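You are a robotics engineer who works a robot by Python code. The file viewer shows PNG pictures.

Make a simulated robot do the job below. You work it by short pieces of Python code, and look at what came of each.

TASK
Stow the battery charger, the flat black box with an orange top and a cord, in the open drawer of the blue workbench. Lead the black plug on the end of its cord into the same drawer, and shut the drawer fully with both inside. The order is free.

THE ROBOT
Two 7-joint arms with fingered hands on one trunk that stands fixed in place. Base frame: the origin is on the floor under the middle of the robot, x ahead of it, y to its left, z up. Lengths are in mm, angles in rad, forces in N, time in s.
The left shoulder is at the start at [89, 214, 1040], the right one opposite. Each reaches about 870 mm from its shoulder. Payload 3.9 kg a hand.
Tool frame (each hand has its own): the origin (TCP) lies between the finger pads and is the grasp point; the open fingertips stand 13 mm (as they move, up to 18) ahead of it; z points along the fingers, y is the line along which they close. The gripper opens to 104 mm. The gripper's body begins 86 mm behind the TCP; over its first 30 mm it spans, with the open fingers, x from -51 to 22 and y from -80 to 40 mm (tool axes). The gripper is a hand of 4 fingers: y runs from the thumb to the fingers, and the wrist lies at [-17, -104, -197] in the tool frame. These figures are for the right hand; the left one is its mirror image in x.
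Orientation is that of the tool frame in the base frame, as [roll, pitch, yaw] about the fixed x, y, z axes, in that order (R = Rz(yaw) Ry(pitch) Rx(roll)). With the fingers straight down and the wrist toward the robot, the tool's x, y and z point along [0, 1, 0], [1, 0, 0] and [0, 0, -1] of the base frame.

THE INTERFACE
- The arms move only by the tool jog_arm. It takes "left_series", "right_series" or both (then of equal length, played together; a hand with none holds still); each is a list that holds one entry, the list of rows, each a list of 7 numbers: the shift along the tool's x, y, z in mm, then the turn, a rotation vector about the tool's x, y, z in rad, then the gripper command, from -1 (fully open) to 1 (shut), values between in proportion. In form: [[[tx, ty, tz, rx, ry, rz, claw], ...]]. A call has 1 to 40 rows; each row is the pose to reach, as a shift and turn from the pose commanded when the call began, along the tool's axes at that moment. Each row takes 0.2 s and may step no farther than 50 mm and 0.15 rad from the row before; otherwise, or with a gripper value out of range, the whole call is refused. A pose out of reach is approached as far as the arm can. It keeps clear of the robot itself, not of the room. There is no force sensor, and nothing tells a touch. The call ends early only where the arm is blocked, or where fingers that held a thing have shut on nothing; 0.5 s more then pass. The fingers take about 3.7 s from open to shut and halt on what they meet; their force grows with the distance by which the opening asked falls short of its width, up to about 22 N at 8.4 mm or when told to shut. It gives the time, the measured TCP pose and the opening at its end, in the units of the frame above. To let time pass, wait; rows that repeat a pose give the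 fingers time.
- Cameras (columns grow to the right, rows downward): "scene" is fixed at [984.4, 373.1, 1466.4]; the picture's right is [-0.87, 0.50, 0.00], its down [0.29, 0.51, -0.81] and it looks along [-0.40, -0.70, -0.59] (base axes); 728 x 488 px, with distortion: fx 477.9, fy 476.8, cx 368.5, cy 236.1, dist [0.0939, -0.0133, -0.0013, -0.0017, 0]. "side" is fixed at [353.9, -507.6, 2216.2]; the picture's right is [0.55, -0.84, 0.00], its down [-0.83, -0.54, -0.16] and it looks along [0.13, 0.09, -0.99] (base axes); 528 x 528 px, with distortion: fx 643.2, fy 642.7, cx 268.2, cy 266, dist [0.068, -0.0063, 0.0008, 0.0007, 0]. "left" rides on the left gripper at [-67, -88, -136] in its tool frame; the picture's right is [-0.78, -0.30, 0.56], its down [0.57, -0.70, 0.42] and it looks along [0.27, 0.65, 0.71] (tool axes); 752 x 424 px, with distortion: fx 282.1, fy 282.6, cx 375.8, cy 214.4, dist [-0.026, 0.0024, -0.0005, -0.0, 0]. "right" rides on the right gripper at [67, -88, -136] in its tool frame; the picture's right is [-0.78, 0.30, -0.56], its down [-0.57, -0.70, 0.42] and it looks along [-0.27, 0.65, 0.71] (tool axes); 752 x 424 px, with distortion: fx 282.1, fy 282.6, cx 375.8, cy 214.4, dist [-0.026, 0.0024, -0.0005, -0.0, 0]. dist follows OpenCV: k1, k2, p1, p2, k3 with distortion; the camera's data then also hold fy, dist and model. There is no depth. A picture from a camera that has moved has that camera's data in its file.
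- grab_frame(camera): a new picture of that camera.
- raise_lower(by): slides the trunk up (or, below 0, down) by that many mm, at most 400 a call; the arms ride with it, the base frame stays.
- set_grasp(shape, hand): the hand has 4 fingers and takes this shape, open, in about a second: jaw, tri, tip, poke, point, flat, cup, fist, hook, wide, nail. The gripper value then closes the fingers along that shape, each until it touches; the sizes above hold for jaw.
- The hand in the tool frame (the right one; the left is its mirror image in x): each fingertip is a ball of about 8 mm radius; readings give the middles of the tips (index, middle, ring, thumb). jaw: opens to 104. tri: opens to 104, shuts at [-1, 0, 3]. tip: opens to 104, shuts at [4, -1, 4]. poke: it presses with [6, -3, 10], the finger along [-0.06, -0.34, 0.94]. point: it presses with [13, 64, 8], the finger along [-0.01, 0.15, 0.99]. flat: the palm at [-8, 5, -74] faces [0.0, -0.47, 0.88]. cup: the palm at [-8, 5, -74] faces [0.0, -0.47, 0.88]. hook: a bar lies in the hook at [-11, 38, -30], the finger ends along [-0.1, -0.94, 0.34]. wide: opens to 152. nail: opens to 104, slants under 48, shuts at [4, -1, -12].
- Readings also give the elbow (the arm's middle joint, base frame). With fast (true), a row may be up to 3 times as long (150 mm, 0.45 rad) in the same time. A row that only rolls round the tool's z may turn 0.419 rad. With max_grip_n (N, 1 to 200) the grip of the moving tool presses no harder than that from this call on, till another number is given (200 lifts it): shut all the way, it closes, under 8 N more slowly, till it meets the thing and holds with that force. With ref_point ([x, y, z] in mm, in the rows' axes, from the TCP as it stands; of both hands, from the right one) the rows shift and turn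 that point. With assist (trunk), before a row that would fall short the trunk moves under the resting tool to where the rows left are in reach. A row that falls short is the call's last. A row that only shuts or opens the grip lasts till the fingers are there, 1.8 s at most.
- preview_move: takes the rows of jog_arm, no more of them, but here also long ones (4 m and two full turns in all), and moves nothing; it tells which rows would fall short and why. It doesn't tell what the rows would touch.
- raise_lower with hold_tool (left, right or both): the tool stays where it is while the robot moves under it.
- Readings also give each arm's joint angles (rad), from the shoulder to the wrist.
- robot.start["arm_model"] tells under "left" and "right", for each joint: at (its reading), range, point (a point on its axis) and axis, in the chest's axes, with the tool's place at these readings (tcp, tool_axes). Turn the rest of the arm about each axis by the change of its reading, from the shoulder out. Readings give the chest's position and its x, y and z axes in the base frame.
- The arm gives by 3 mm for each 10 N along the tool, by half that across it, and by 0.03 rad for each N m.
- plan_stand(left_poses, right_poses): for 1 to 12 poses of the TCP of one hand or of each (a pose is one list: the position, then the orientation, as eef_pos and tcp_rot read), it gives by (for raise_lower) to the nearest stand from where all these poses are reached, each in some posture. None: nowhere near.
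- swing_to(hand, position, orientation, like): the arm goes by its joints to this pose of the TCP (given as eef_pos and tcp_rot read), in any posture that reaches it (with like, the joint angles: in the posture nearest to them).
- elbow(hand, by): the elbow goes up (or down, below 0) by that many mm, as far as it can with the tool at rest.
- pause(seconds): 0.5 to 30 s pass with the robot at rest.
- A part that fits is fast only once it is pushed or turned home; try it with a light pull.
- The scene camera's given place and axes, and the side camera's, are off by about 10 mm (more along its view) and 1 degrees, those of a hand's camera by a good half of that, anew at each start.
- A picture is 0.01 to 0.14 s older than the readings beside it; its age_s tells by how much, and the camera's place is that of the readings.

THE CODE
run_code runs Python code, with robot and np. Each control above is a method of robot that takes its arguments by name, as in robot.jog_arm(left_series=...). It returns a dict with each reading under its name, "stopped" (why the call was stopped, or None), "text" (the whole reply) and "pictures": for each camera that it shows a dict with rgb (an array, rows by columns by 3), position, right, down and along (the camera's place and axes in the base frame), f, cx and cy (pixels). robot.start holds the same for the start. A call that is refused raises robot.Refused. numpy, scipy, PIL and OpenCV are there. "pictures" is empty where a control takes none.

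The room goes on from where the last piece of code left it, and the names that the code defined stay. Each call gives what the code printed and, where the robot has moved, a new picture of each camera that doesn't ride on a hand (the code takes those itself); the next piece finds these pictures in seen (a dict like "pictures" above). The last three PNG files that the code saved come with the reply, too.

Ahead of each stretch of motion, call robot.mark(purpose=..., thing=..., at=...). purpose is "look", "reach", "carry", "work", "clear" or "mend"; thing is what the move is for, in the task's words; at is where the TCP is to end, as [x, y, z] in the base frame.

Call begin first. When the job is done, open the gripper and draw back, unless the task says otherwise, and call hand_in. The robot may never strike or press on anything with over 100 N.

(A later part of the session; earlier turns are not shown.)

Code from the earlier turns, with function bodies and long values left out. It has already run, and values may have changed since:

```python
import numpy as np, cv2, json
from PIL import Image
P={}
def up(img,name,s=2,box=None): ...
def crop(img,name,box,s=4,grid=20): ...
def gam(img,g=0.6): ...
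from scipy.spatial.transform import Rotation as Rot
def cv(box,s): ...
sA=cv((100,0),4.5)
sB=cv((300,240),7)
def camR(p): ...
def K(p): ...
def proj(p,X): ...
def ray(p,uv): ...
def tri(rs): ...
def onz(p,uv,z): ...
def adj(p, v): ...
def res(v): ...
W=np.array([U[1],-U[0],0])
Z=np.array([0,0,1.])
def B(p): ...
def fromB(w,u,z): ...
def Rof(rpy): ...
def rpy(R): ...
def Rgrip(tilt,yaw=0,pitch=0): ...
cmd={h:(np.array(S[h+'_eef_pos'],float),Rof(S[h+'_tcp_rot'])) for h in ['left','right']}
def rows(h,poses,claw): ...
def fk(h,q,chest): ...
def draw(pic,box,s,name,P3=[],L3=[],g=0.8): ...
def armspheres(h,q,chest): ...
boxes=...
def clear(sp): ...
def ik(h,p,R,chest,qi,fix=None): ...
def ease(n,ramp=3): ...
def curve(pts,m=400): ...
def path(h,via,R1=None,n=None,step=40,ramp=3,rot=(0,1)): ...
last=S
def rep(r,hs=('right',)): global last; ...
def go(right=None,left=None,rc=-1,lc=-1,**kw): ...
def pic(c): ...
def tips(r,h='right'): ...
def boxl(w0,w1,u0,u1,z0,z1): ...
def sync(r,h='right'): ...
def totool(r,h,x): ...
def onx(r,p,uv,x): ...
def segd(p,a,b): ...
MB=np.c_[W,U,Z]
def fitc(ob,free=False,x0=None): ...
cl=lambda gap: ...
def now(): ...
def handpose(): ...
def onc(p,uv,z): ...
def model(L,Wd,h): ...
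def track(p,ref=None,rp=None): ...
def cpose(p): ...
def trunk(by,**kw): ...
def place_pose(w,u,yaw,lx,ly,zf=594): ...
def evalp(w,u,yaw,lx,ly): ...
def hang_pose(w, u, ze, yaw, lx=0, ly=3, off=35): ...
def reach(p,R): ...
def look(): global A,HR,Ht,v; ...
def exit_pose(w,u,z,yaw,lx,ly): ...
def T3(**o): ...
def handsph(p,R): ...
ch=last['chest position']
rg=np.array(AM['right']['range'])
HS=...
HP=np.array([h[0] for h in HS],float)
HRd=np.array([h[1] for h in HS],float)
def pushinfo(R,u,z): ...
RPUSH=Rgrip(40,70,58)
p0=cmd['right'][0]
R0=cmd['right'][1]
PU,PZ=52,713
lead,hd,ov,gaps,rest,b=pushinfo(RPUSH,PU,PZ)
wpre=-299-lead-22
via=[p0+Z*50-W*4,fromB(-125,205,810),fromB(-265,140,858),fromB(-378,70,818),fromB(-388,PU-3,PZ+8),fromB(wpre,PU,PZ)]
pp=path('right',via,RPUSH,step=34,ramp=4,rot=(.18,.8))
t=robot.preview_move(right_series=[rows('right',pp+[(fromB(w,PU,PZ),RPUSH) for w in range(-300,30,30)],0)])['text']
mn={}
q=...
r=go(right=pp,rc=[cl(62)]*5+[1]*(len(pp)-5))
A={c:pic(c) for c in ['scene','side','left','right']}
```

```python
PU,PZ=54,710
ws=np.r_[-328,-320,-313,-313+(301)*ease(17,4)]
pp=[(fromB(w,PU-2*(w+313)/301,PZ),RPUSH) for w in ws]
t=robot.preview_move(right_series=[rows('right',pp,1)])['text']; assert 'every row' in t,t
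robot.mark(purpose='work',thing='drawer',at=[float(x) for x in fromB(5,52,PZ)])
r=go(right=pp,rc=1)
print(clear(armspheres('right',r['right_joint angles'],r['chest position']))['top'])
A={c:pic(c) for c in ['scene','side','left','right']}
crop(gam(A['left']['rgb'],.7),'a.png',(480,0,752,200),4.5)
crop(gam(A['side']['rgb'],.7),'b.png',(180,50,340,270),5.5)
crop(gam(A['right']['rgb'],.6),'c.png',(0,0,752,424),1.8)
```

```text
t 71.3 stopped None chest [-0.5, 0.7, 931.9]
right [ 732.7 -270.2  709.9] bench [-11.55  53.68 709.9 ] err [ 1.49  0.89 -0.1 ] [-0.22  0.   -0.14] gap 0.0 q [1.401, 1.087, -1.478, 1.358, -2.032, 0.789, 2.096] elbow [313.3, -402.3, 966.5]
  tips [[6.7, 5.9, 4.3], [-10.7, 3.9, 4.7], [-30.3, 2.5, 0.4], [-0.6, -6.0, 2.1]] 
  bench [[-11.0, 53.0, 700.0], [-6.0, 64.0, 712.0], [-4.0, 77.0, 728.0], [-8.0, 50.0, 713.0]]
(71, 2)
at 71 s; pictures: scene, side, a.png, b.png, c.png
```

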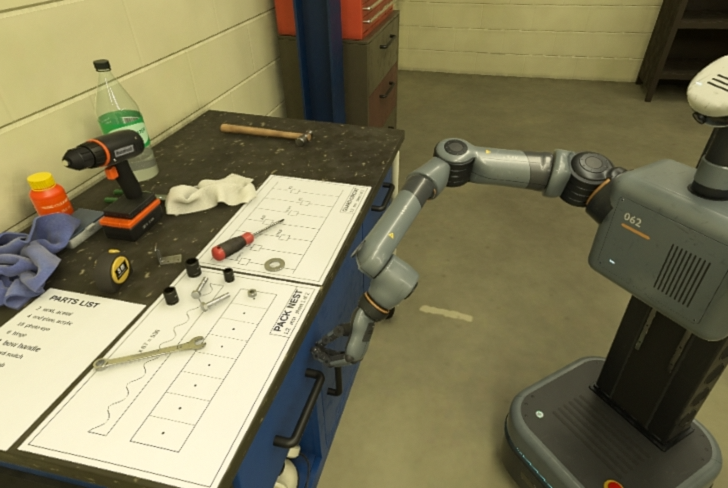

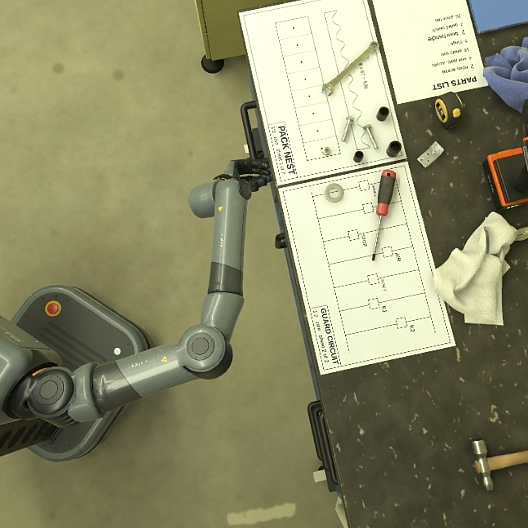

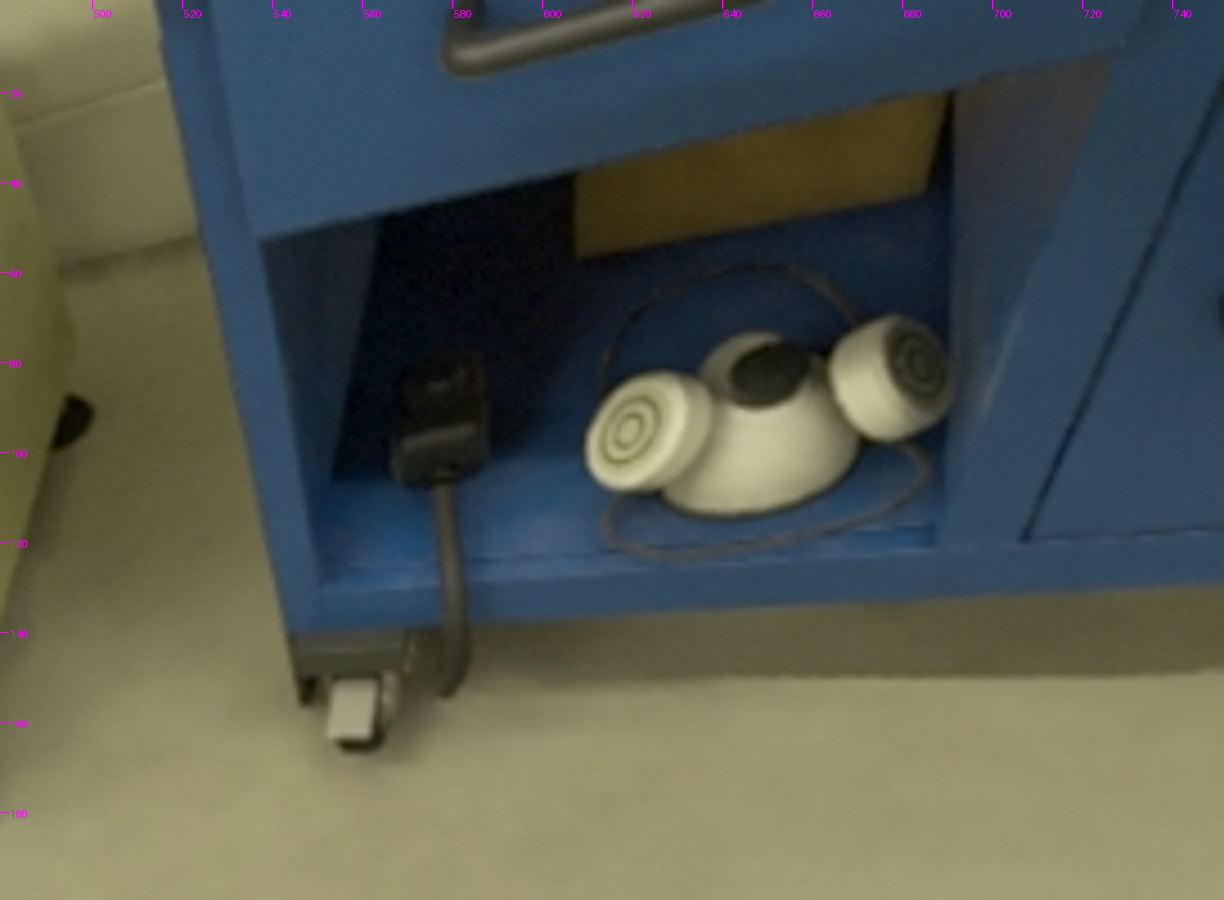

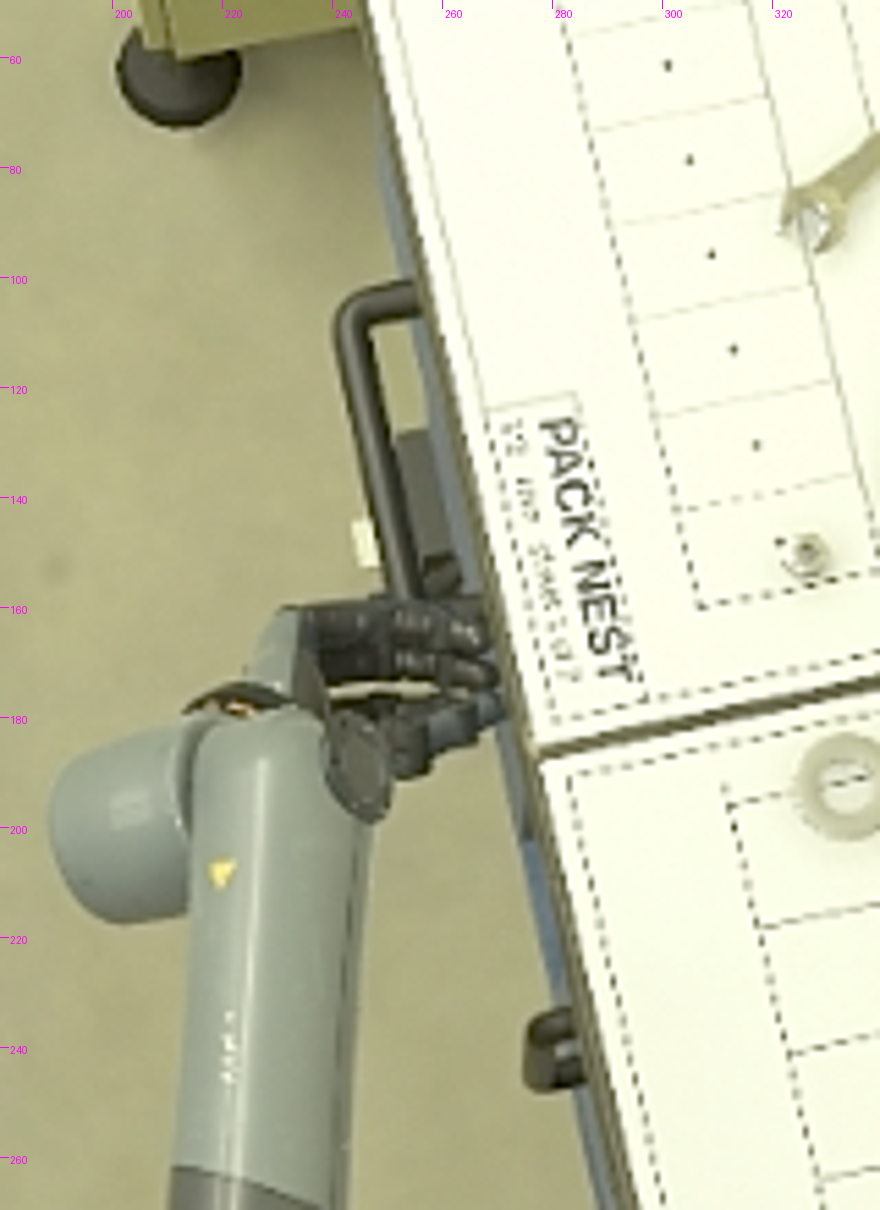

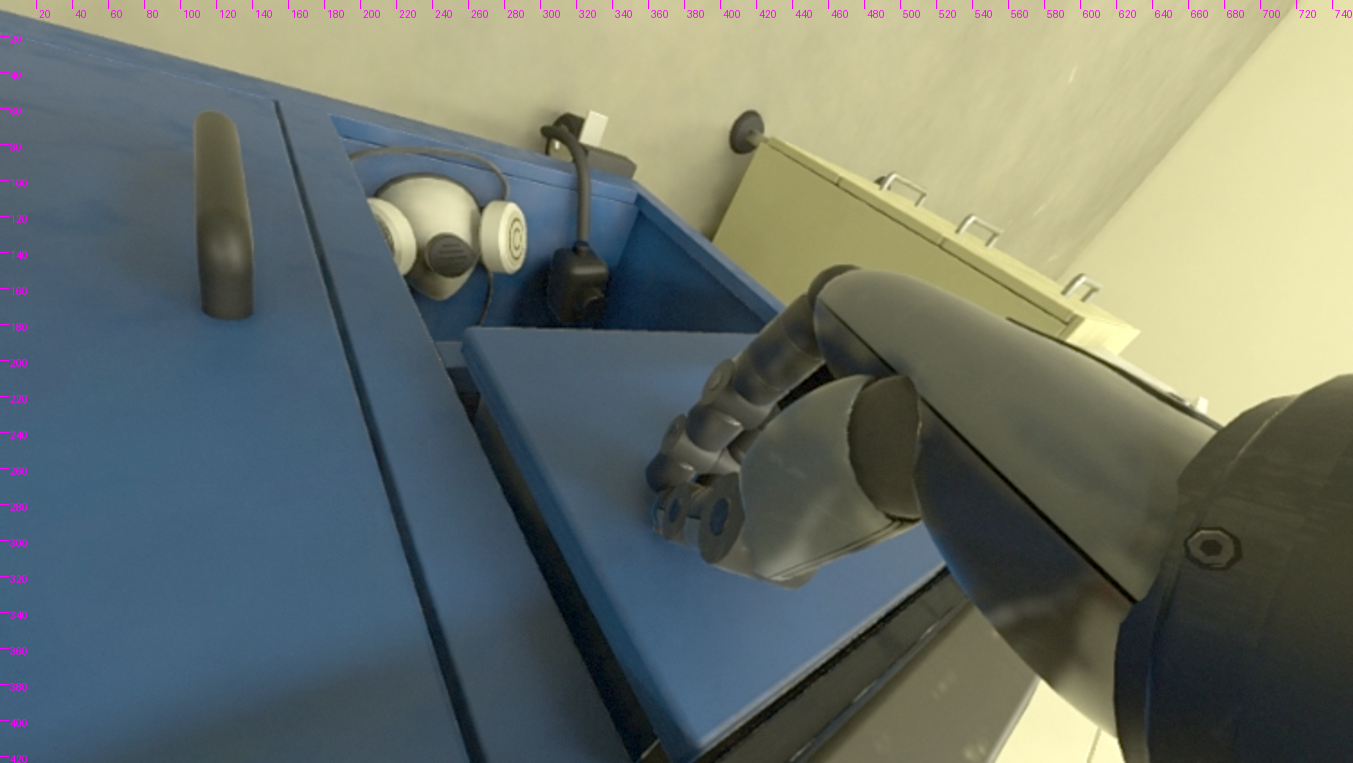

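```python
r3_=cv((0,0),1.8)
def onu(p,uv,u):
    o,d=ray(p,uv); o=B(o); d=MB.T@d; return o+d*(u-o[1])/d[1]
def onw(p,uv,w):
    o,d=ray(p,uv); o=B(o); d=MB.T@d; return o+d*(w-o[0])/d[0]
prev=dict(A['right']); prev['position']=A['right']['position']+np.array([498.7,-47.2,713.3])-np.array(last['right_eef_pos'])
def vline(*o):
    rs=[]
    for p,uv in o:
        a,d=ray(p,uv); a=a*[1,1,0]; d=d*[1,1,0]; rs.append((a,d/np.linalg.norm(d)))
    return B(tri(rs))
print('frame edge',vline((A['right'],r3_(560,600)),(prev,r3_(385,660))),vline((A['right'],r3_(636,755)),(prev,r3_(405,745))))
print('door gap',vline((A['right'],r3_(440,640)),(prev,r3_(330,660))))
for u in [20,22,24]:
    print(u,'front outer',onu(A['right'],r3_(697,750),u),onu(A['right'],r3_(475,335),u),'inner',onu(A['right'],r3_(667,755),u),'frame',onu(A['right'],r3_(636,755),u-2))
```

```text
frame edge [22.09 13.27  0.  ] [18.99 11.96  0.  ]
door gap [ 27.98 -22.43   0.  ]
20 front outer [  4.45  20.   771.34] [  1.65  20.   593.04] inner [ 18.88  20.   767.17] frame [ 30.93  18.   761.6 ]
22 front outer [  7.67  22.   771.15] [  4.81  22.   588.58] inner [ 22.45  22.   766.88] frame [ 34.88  20.   761.16]
24 front outer [ 10.9   24.   770.96] [  7.97  24.   584.13] inner [ 26.02  24.   766.58] frame [ 38.83  22.   760.72]
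at 71 s; pictures: none, as the robot has not moved
```

```python
p0=cmd['right'][0]
pp=[(p0+W*d,RPUSH) for d in [5,11,17,21,25]]
robot.mark(purpose='work',thing='drawer',at=[float(x) for x in pp[-1][0]])
Aprev=A
r=go(right=pp,rc=1)
A={c:pic(c) for c in ['scene','side','left','right']}
p,R=handpose(); print(B(p),B(cmd['right'][0]))
crop(gam(A['scene']['rgb'],.6),'a.png',(220,270,420,488),5)
crop(gam(A['side']['rgb'],.7),'b.png',(180,50,340,270),5.5)
crop(gam(A['right']['rgb'],.6),'c.png',(0,0,752,424),1.8)
```

```text
t 72.7 stopped None chest [-0.4, 0.6, 931.9]
right [ 750.3 -288.   708.8] bench [ 13.48  53.2  708.8 ] err [ 1.18  0.53 -1.2 ] [-0.14  0.08 -0.1 ] gap 0.0 q [1.382, 1.063, -1.464, 1.253, -1.97, 0.75, 1.991] elbow [316.4, -400.0, 962.9]
  tips [[6.8, 4.0, 4.2], [-10.7, 3.9, 4.7], [-29.7, 3.7, -0.6], [-1.2, -6.3, 2.3]] 
  bench [[14.0, 51.0, 700.0], [19.0, 64.0, 711.0], [20.0, 77.0, 726.0], [18.0, 50.0, 713.0]]
[ 14.62  50.71 709.98] [ 13.  52. 710.]
at 73 s; pictures: scene, side, a.png, b.png, c.png
```

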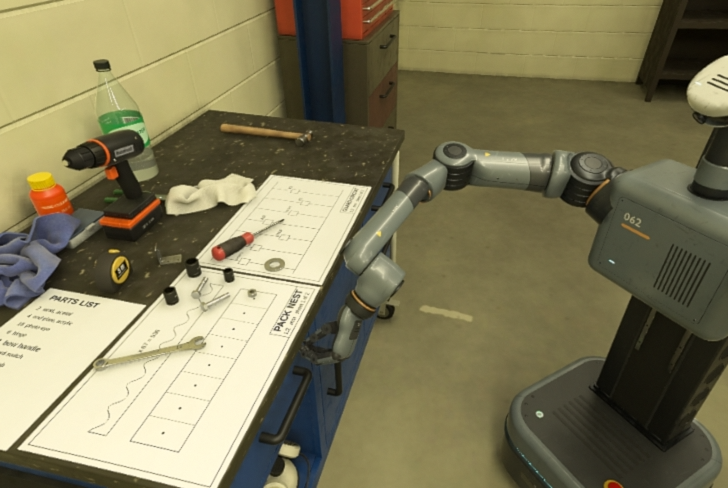

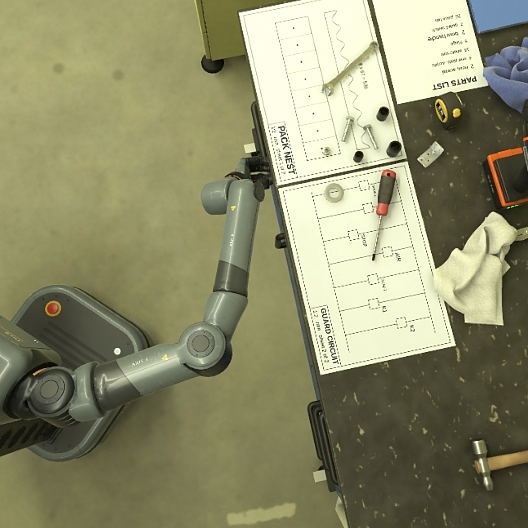

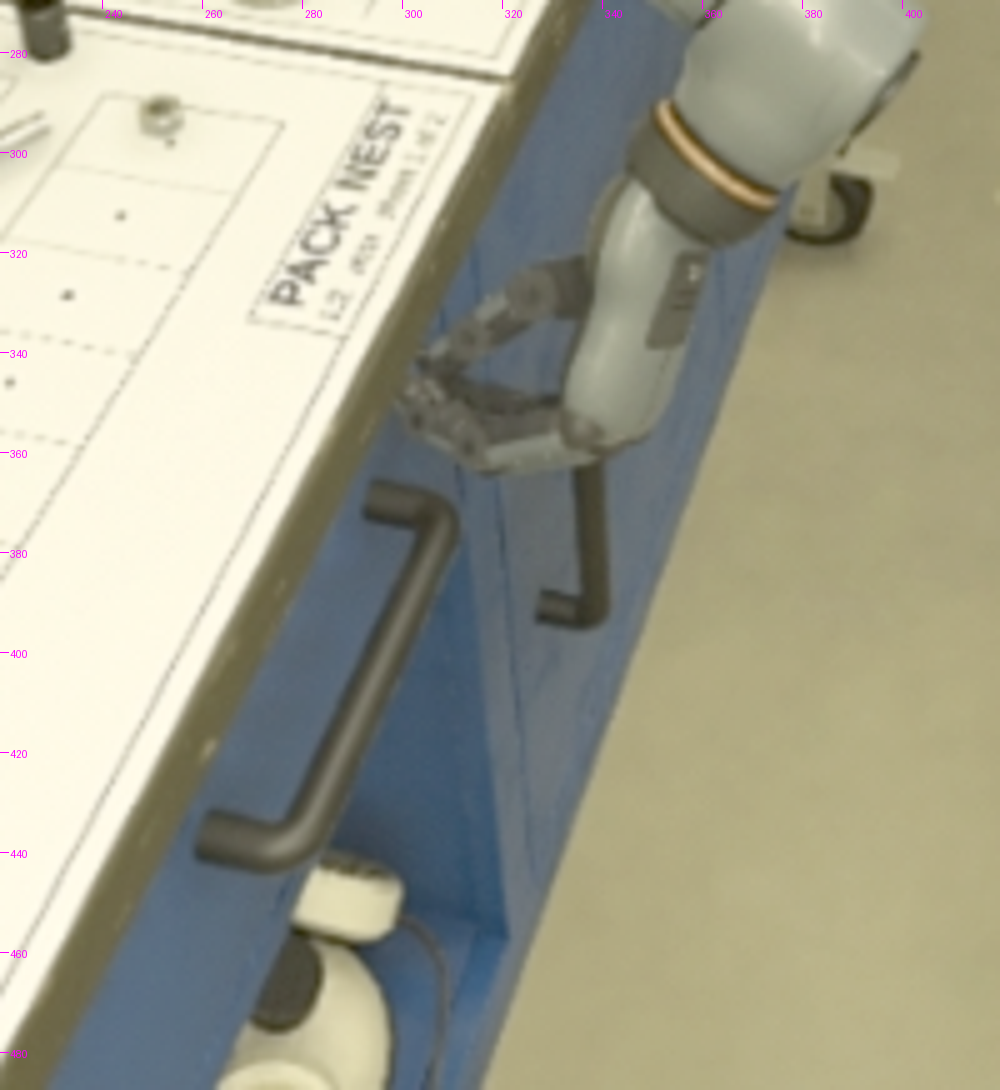

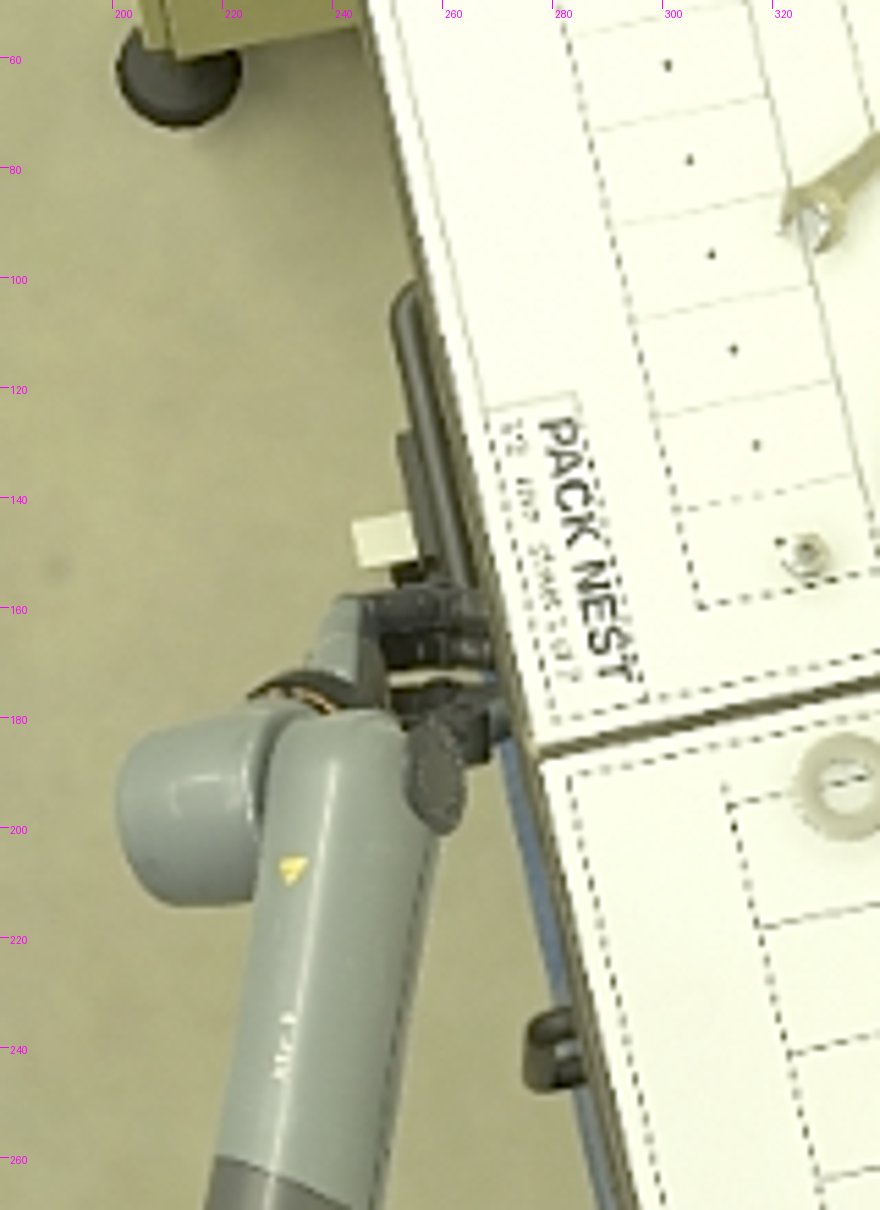

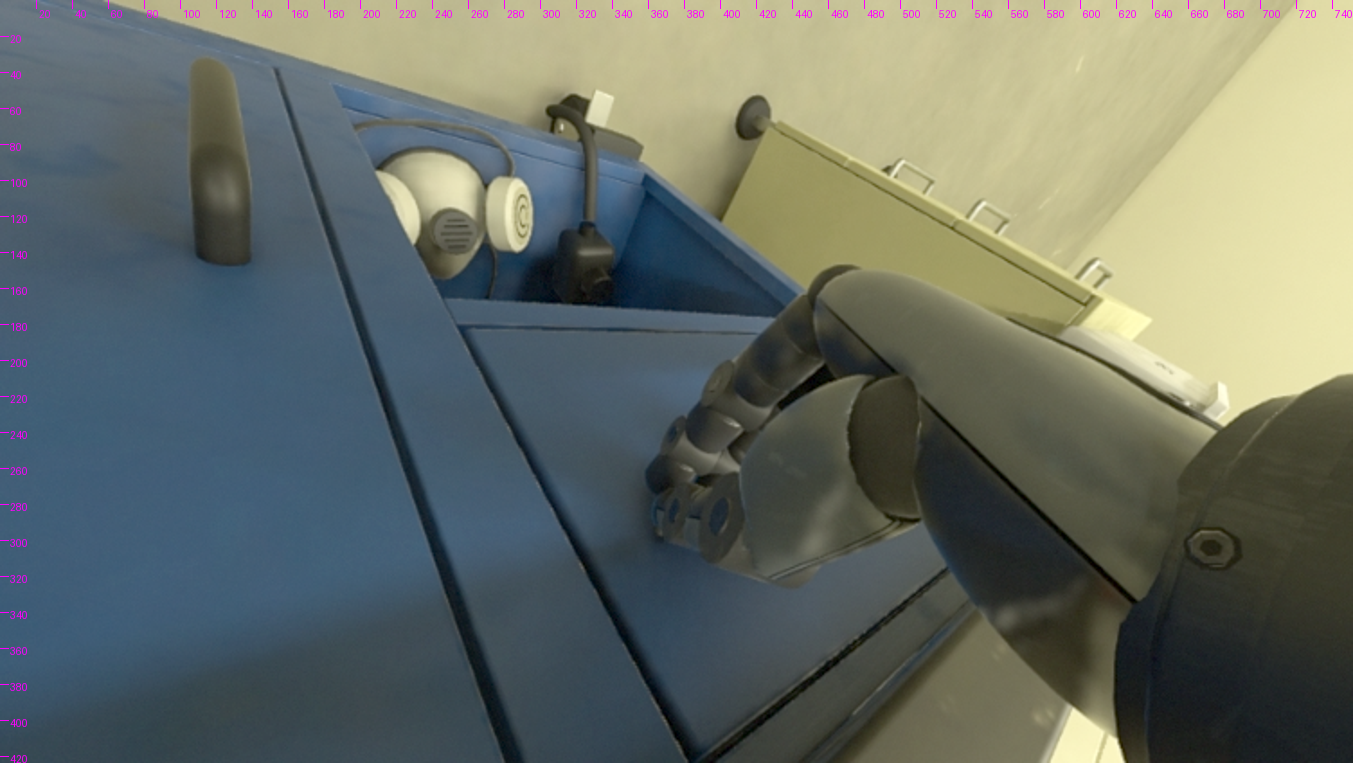

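```python
p0=cmd['right'][0]; Aprev=A
pp=[(p0+W*d,RPUSH) for d in [3,5.5]]
robot.mark(purpose='work',thing='drawer',at=[float(x) for x in pp[-1][0]])
r=go(right=pp,rc=1)
A={c:pic(c) for c in ['scene','side','left','right']}
p,R=handpose(); print(B(p),B(cmd['right'][0]))
def flow(a,b,pts):
    g=lambda x:cv2.equalizeHist(cv2.cvtColor(x,cv2.COLOR_RGB2GRAY))
    p0=np.array(pts,np.float32)[:,None]; p1,_,_=cv2.calcOpticalFlowPyrLK(g(a),g(b),p0,None,winSize=(15,15),maxLevel=1); return (p1-p0)[:,0]
print('handle shift px',flow(Aprev['scene']['rgb'],A['scene']['rgb'],[(261,436),(277,440),(294,369),(308,372),(162.6,432.6)]))
crop(gam(A['right']['rgb'],.6),'c.png',(0,0,752,424),1.8)
```

```text
t 73.6 stopped None chest [-0.9, 1.0, 931.9]
right [ 751.2 -288.6  707.6] bench [ 14.54  53.4  707.6 ] err [-1.86  3.76 -2.4 ] [-0.42 -0.29 -0.26] gap 0.0 q [1.379, 1.061, -1.463, 1.244, -1.96, 0.745, 1.974] elbow [314.6, -401.0, 961.9]
  tips [[6.8, 4.0, 4.2], [-10.7, 3.9, 4.7], [-29.1, 3.2, -1.3], [-1.2, -6.3, 2.3]] 
  bench [[15.0, 51.0, 699.0], [20.0, 64.0, 710.0], [20.0, 77.0, 725.0], [19.0, 50.0, 712.0]]
[ 14.53  52.9  710.7 ] [ 18.5  52.  710. ]
handle shift px [[-0.03 -0.01]
 [-0.   -0.01]
 [ 0.02 -0.03]
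 [ 0.07 -0.05]
 [-0.02  0.01]]
at 74 s; pictures: scene, side, c.png
```

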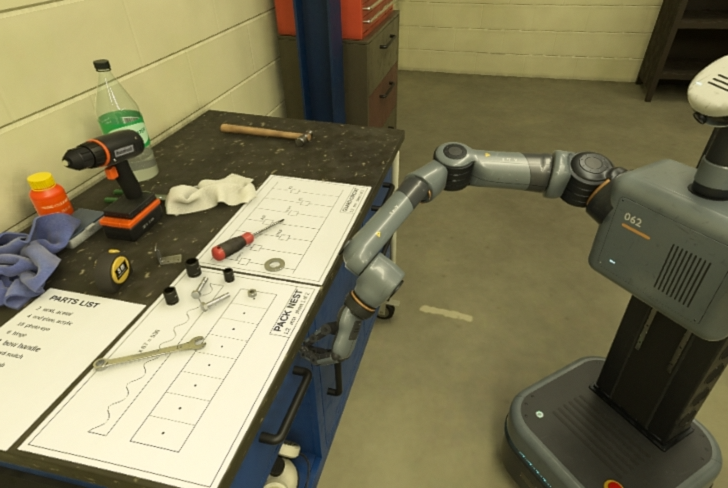

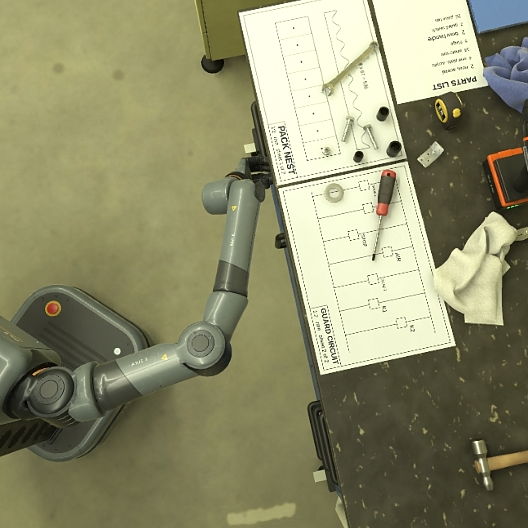

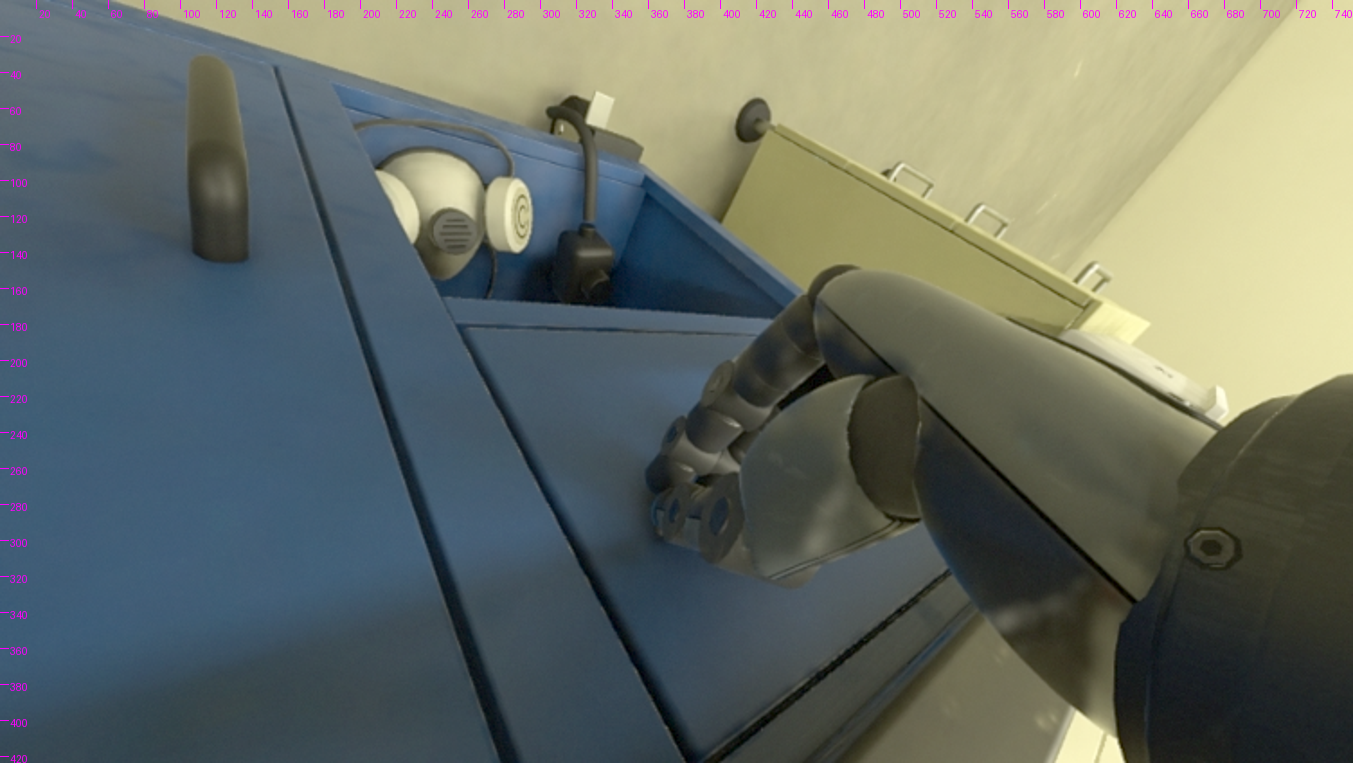

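```python
p0=cmd['right'][0]; Aprev=A
pe=p0-W*190+Z*35
pp=path('right',[p0-W*100,pe],RPUSH,step=28,ramp=3)
t=robot.preview_move(right_series=[rows('right',pp,1)])['text']; assert 'every row' in t,t
robot.mark(purpose='clear',thing='drawer',at=[float(x) for x in pe])
r=go(right=pp,rc=[1]*3+[cl(104)]*(len(pp)-3))
```

```text
t 75.6 stopped None chest [-0.5, 0.7, 932.0]
right [ 616.5 -160.7  744. ] bench [-171.2    51.12  744.  ] err [-0.4  -0.85 -1.  ] [-0.16  0.15 -0.12] gap 104.4 q [1.534, 1.105, -1.468, 1.843, -2.187, 1.126, 2.531] elbow [311.4, -397.6, 1001.9]
  tips [[11.8, 58.8, 3.4], [-10.7, 59.5, 3.9], [-34.7, 59.0, 0.4], [0.3, -59.7, 0.6]] 
  bench [[-190.0, 83.0, 697.0], [-184.0, 100.0, 711.0], [-180.0, 117.0, 728.0], [-152.0, 10.0, 782.0]]
at 76 s; pictures: scene, side
```

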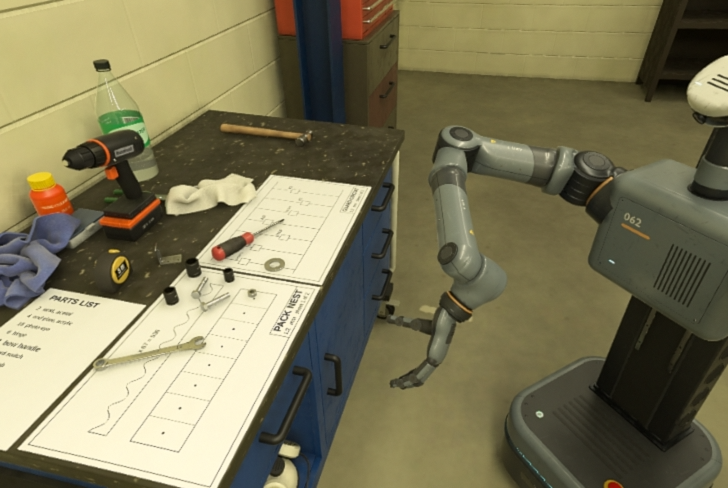

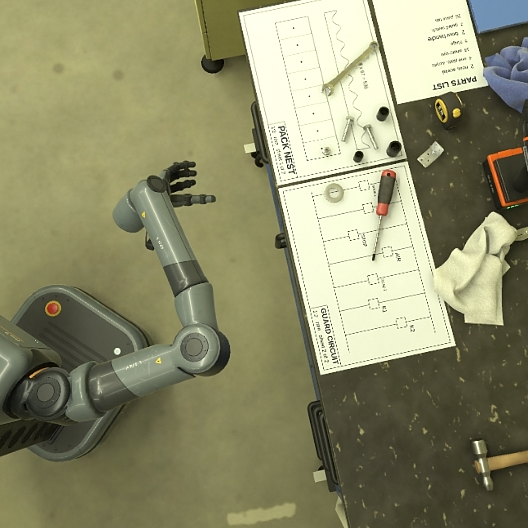

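```python
A={c:pic(c) for c in ['scene','side','left','right']}
print('handle shift px',flow(Aprev['scene']['rgb'],A['scene']['rgb'],[(261,436),(277,440),(294,369),(162.6,432.6)]))
pts=[sB(155,958),sB(1099,743),sA(1055,873),sA(1299,790),sA(1272,512),sA(1322,668),sA(1162,704),sA(871,126),(480,450)]
print('moved mm',(np.linalg.norm(flow(P['side']['rgb'],A['side']['rgb'],pts),axis=1)*2.2).round(1))
Image.fromarray(np.hstack([P['side']['rgb'],A['side']['rgb']])).resize((1584,792),Image.BICUBIC).save('a.png')
crop(gam(A['right']['rgb'],.6),'c.png',(0,0,752,424),1.8)
up(A['scene']['rgb'],'b.png',1.8)
```

```text
handle shift px [[-0.03 -0.03]
 [-0.01 -0.08]
 [ 0.29  0.24]
 [ 0.01 -0.02]]
moved mm [4.1 2.3 3.1 2.3 0.  0.1 0.  0.1 0.5]
at 76 s; pictures: a.png, c.png, b.png
```

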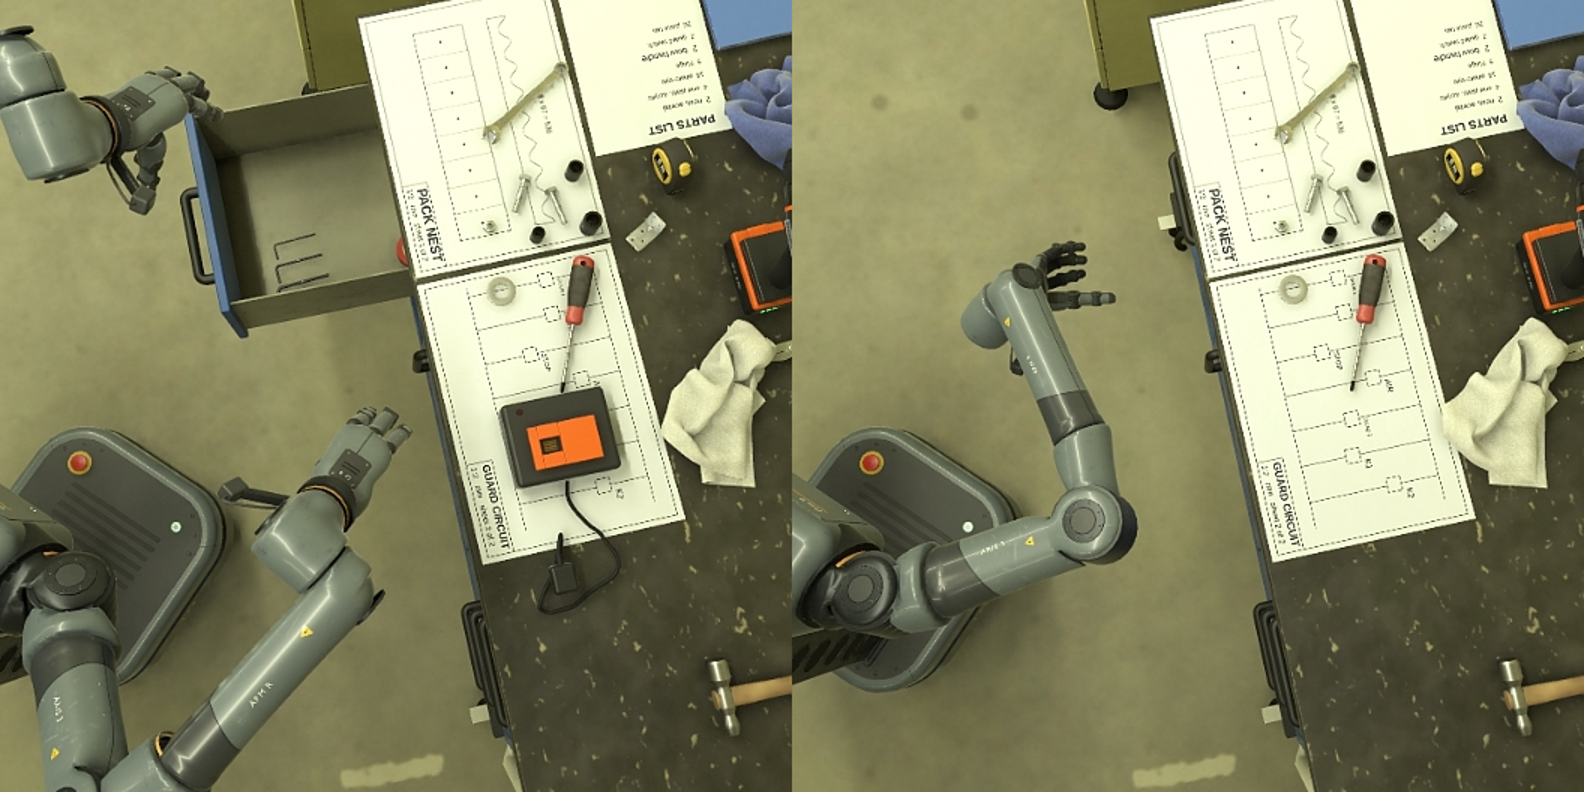

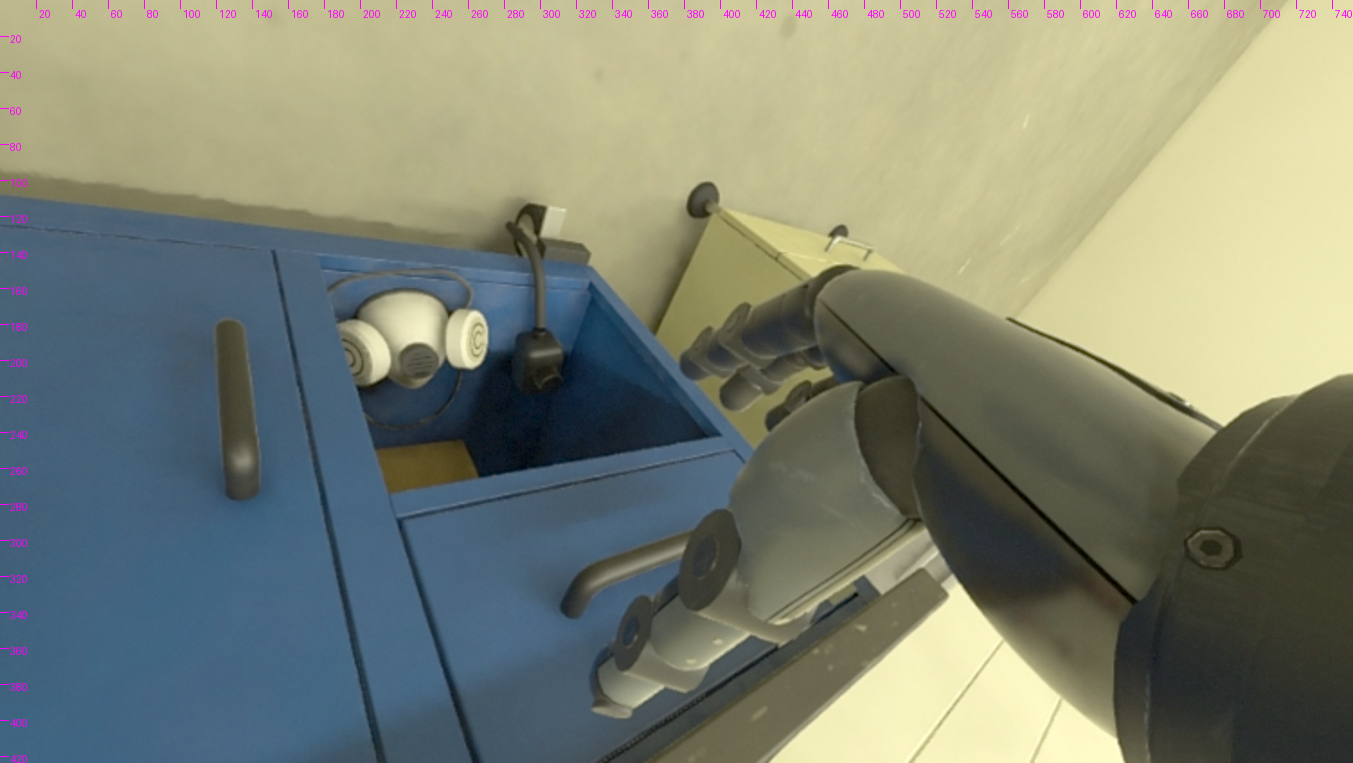

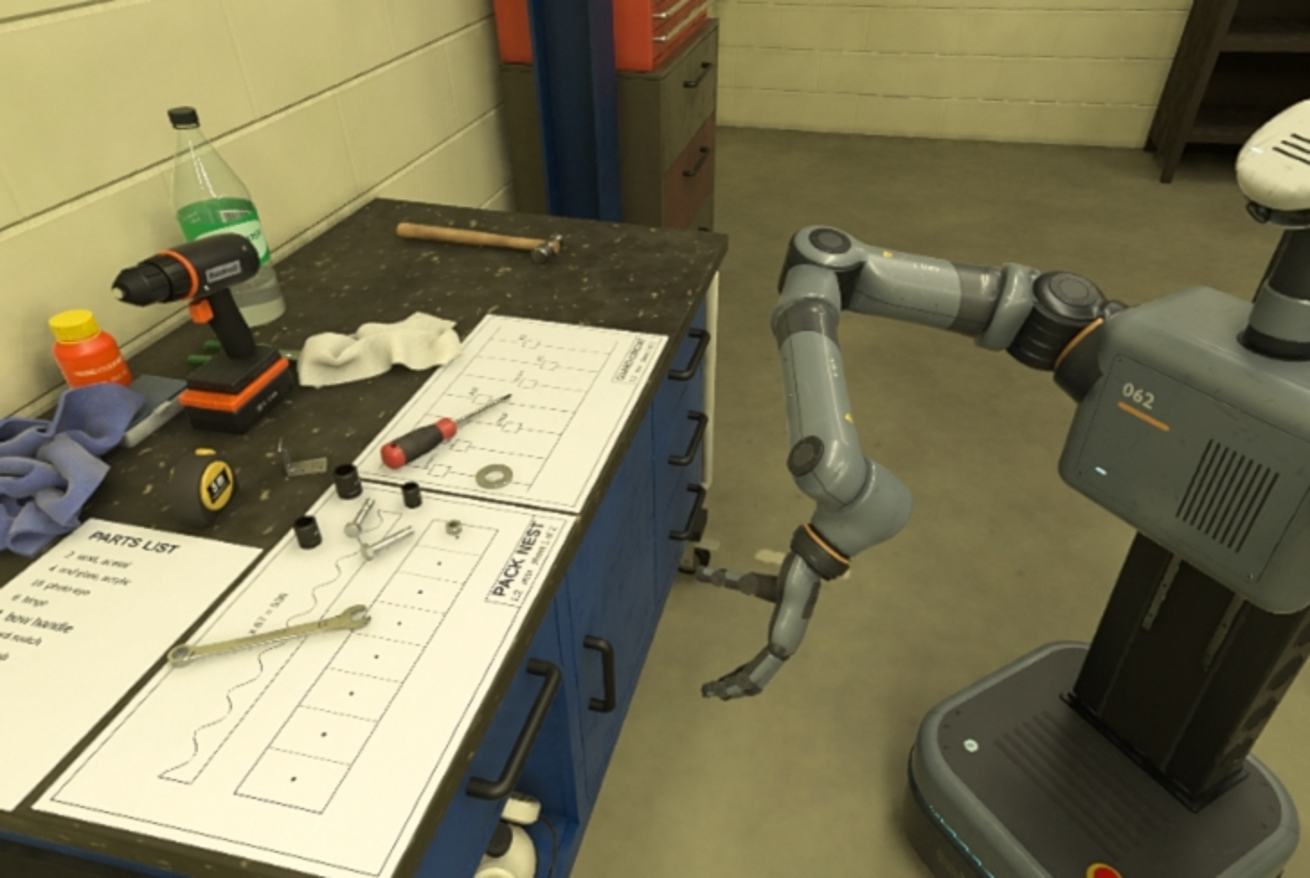

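Request:
hand_in()

```text
Handed in.
```

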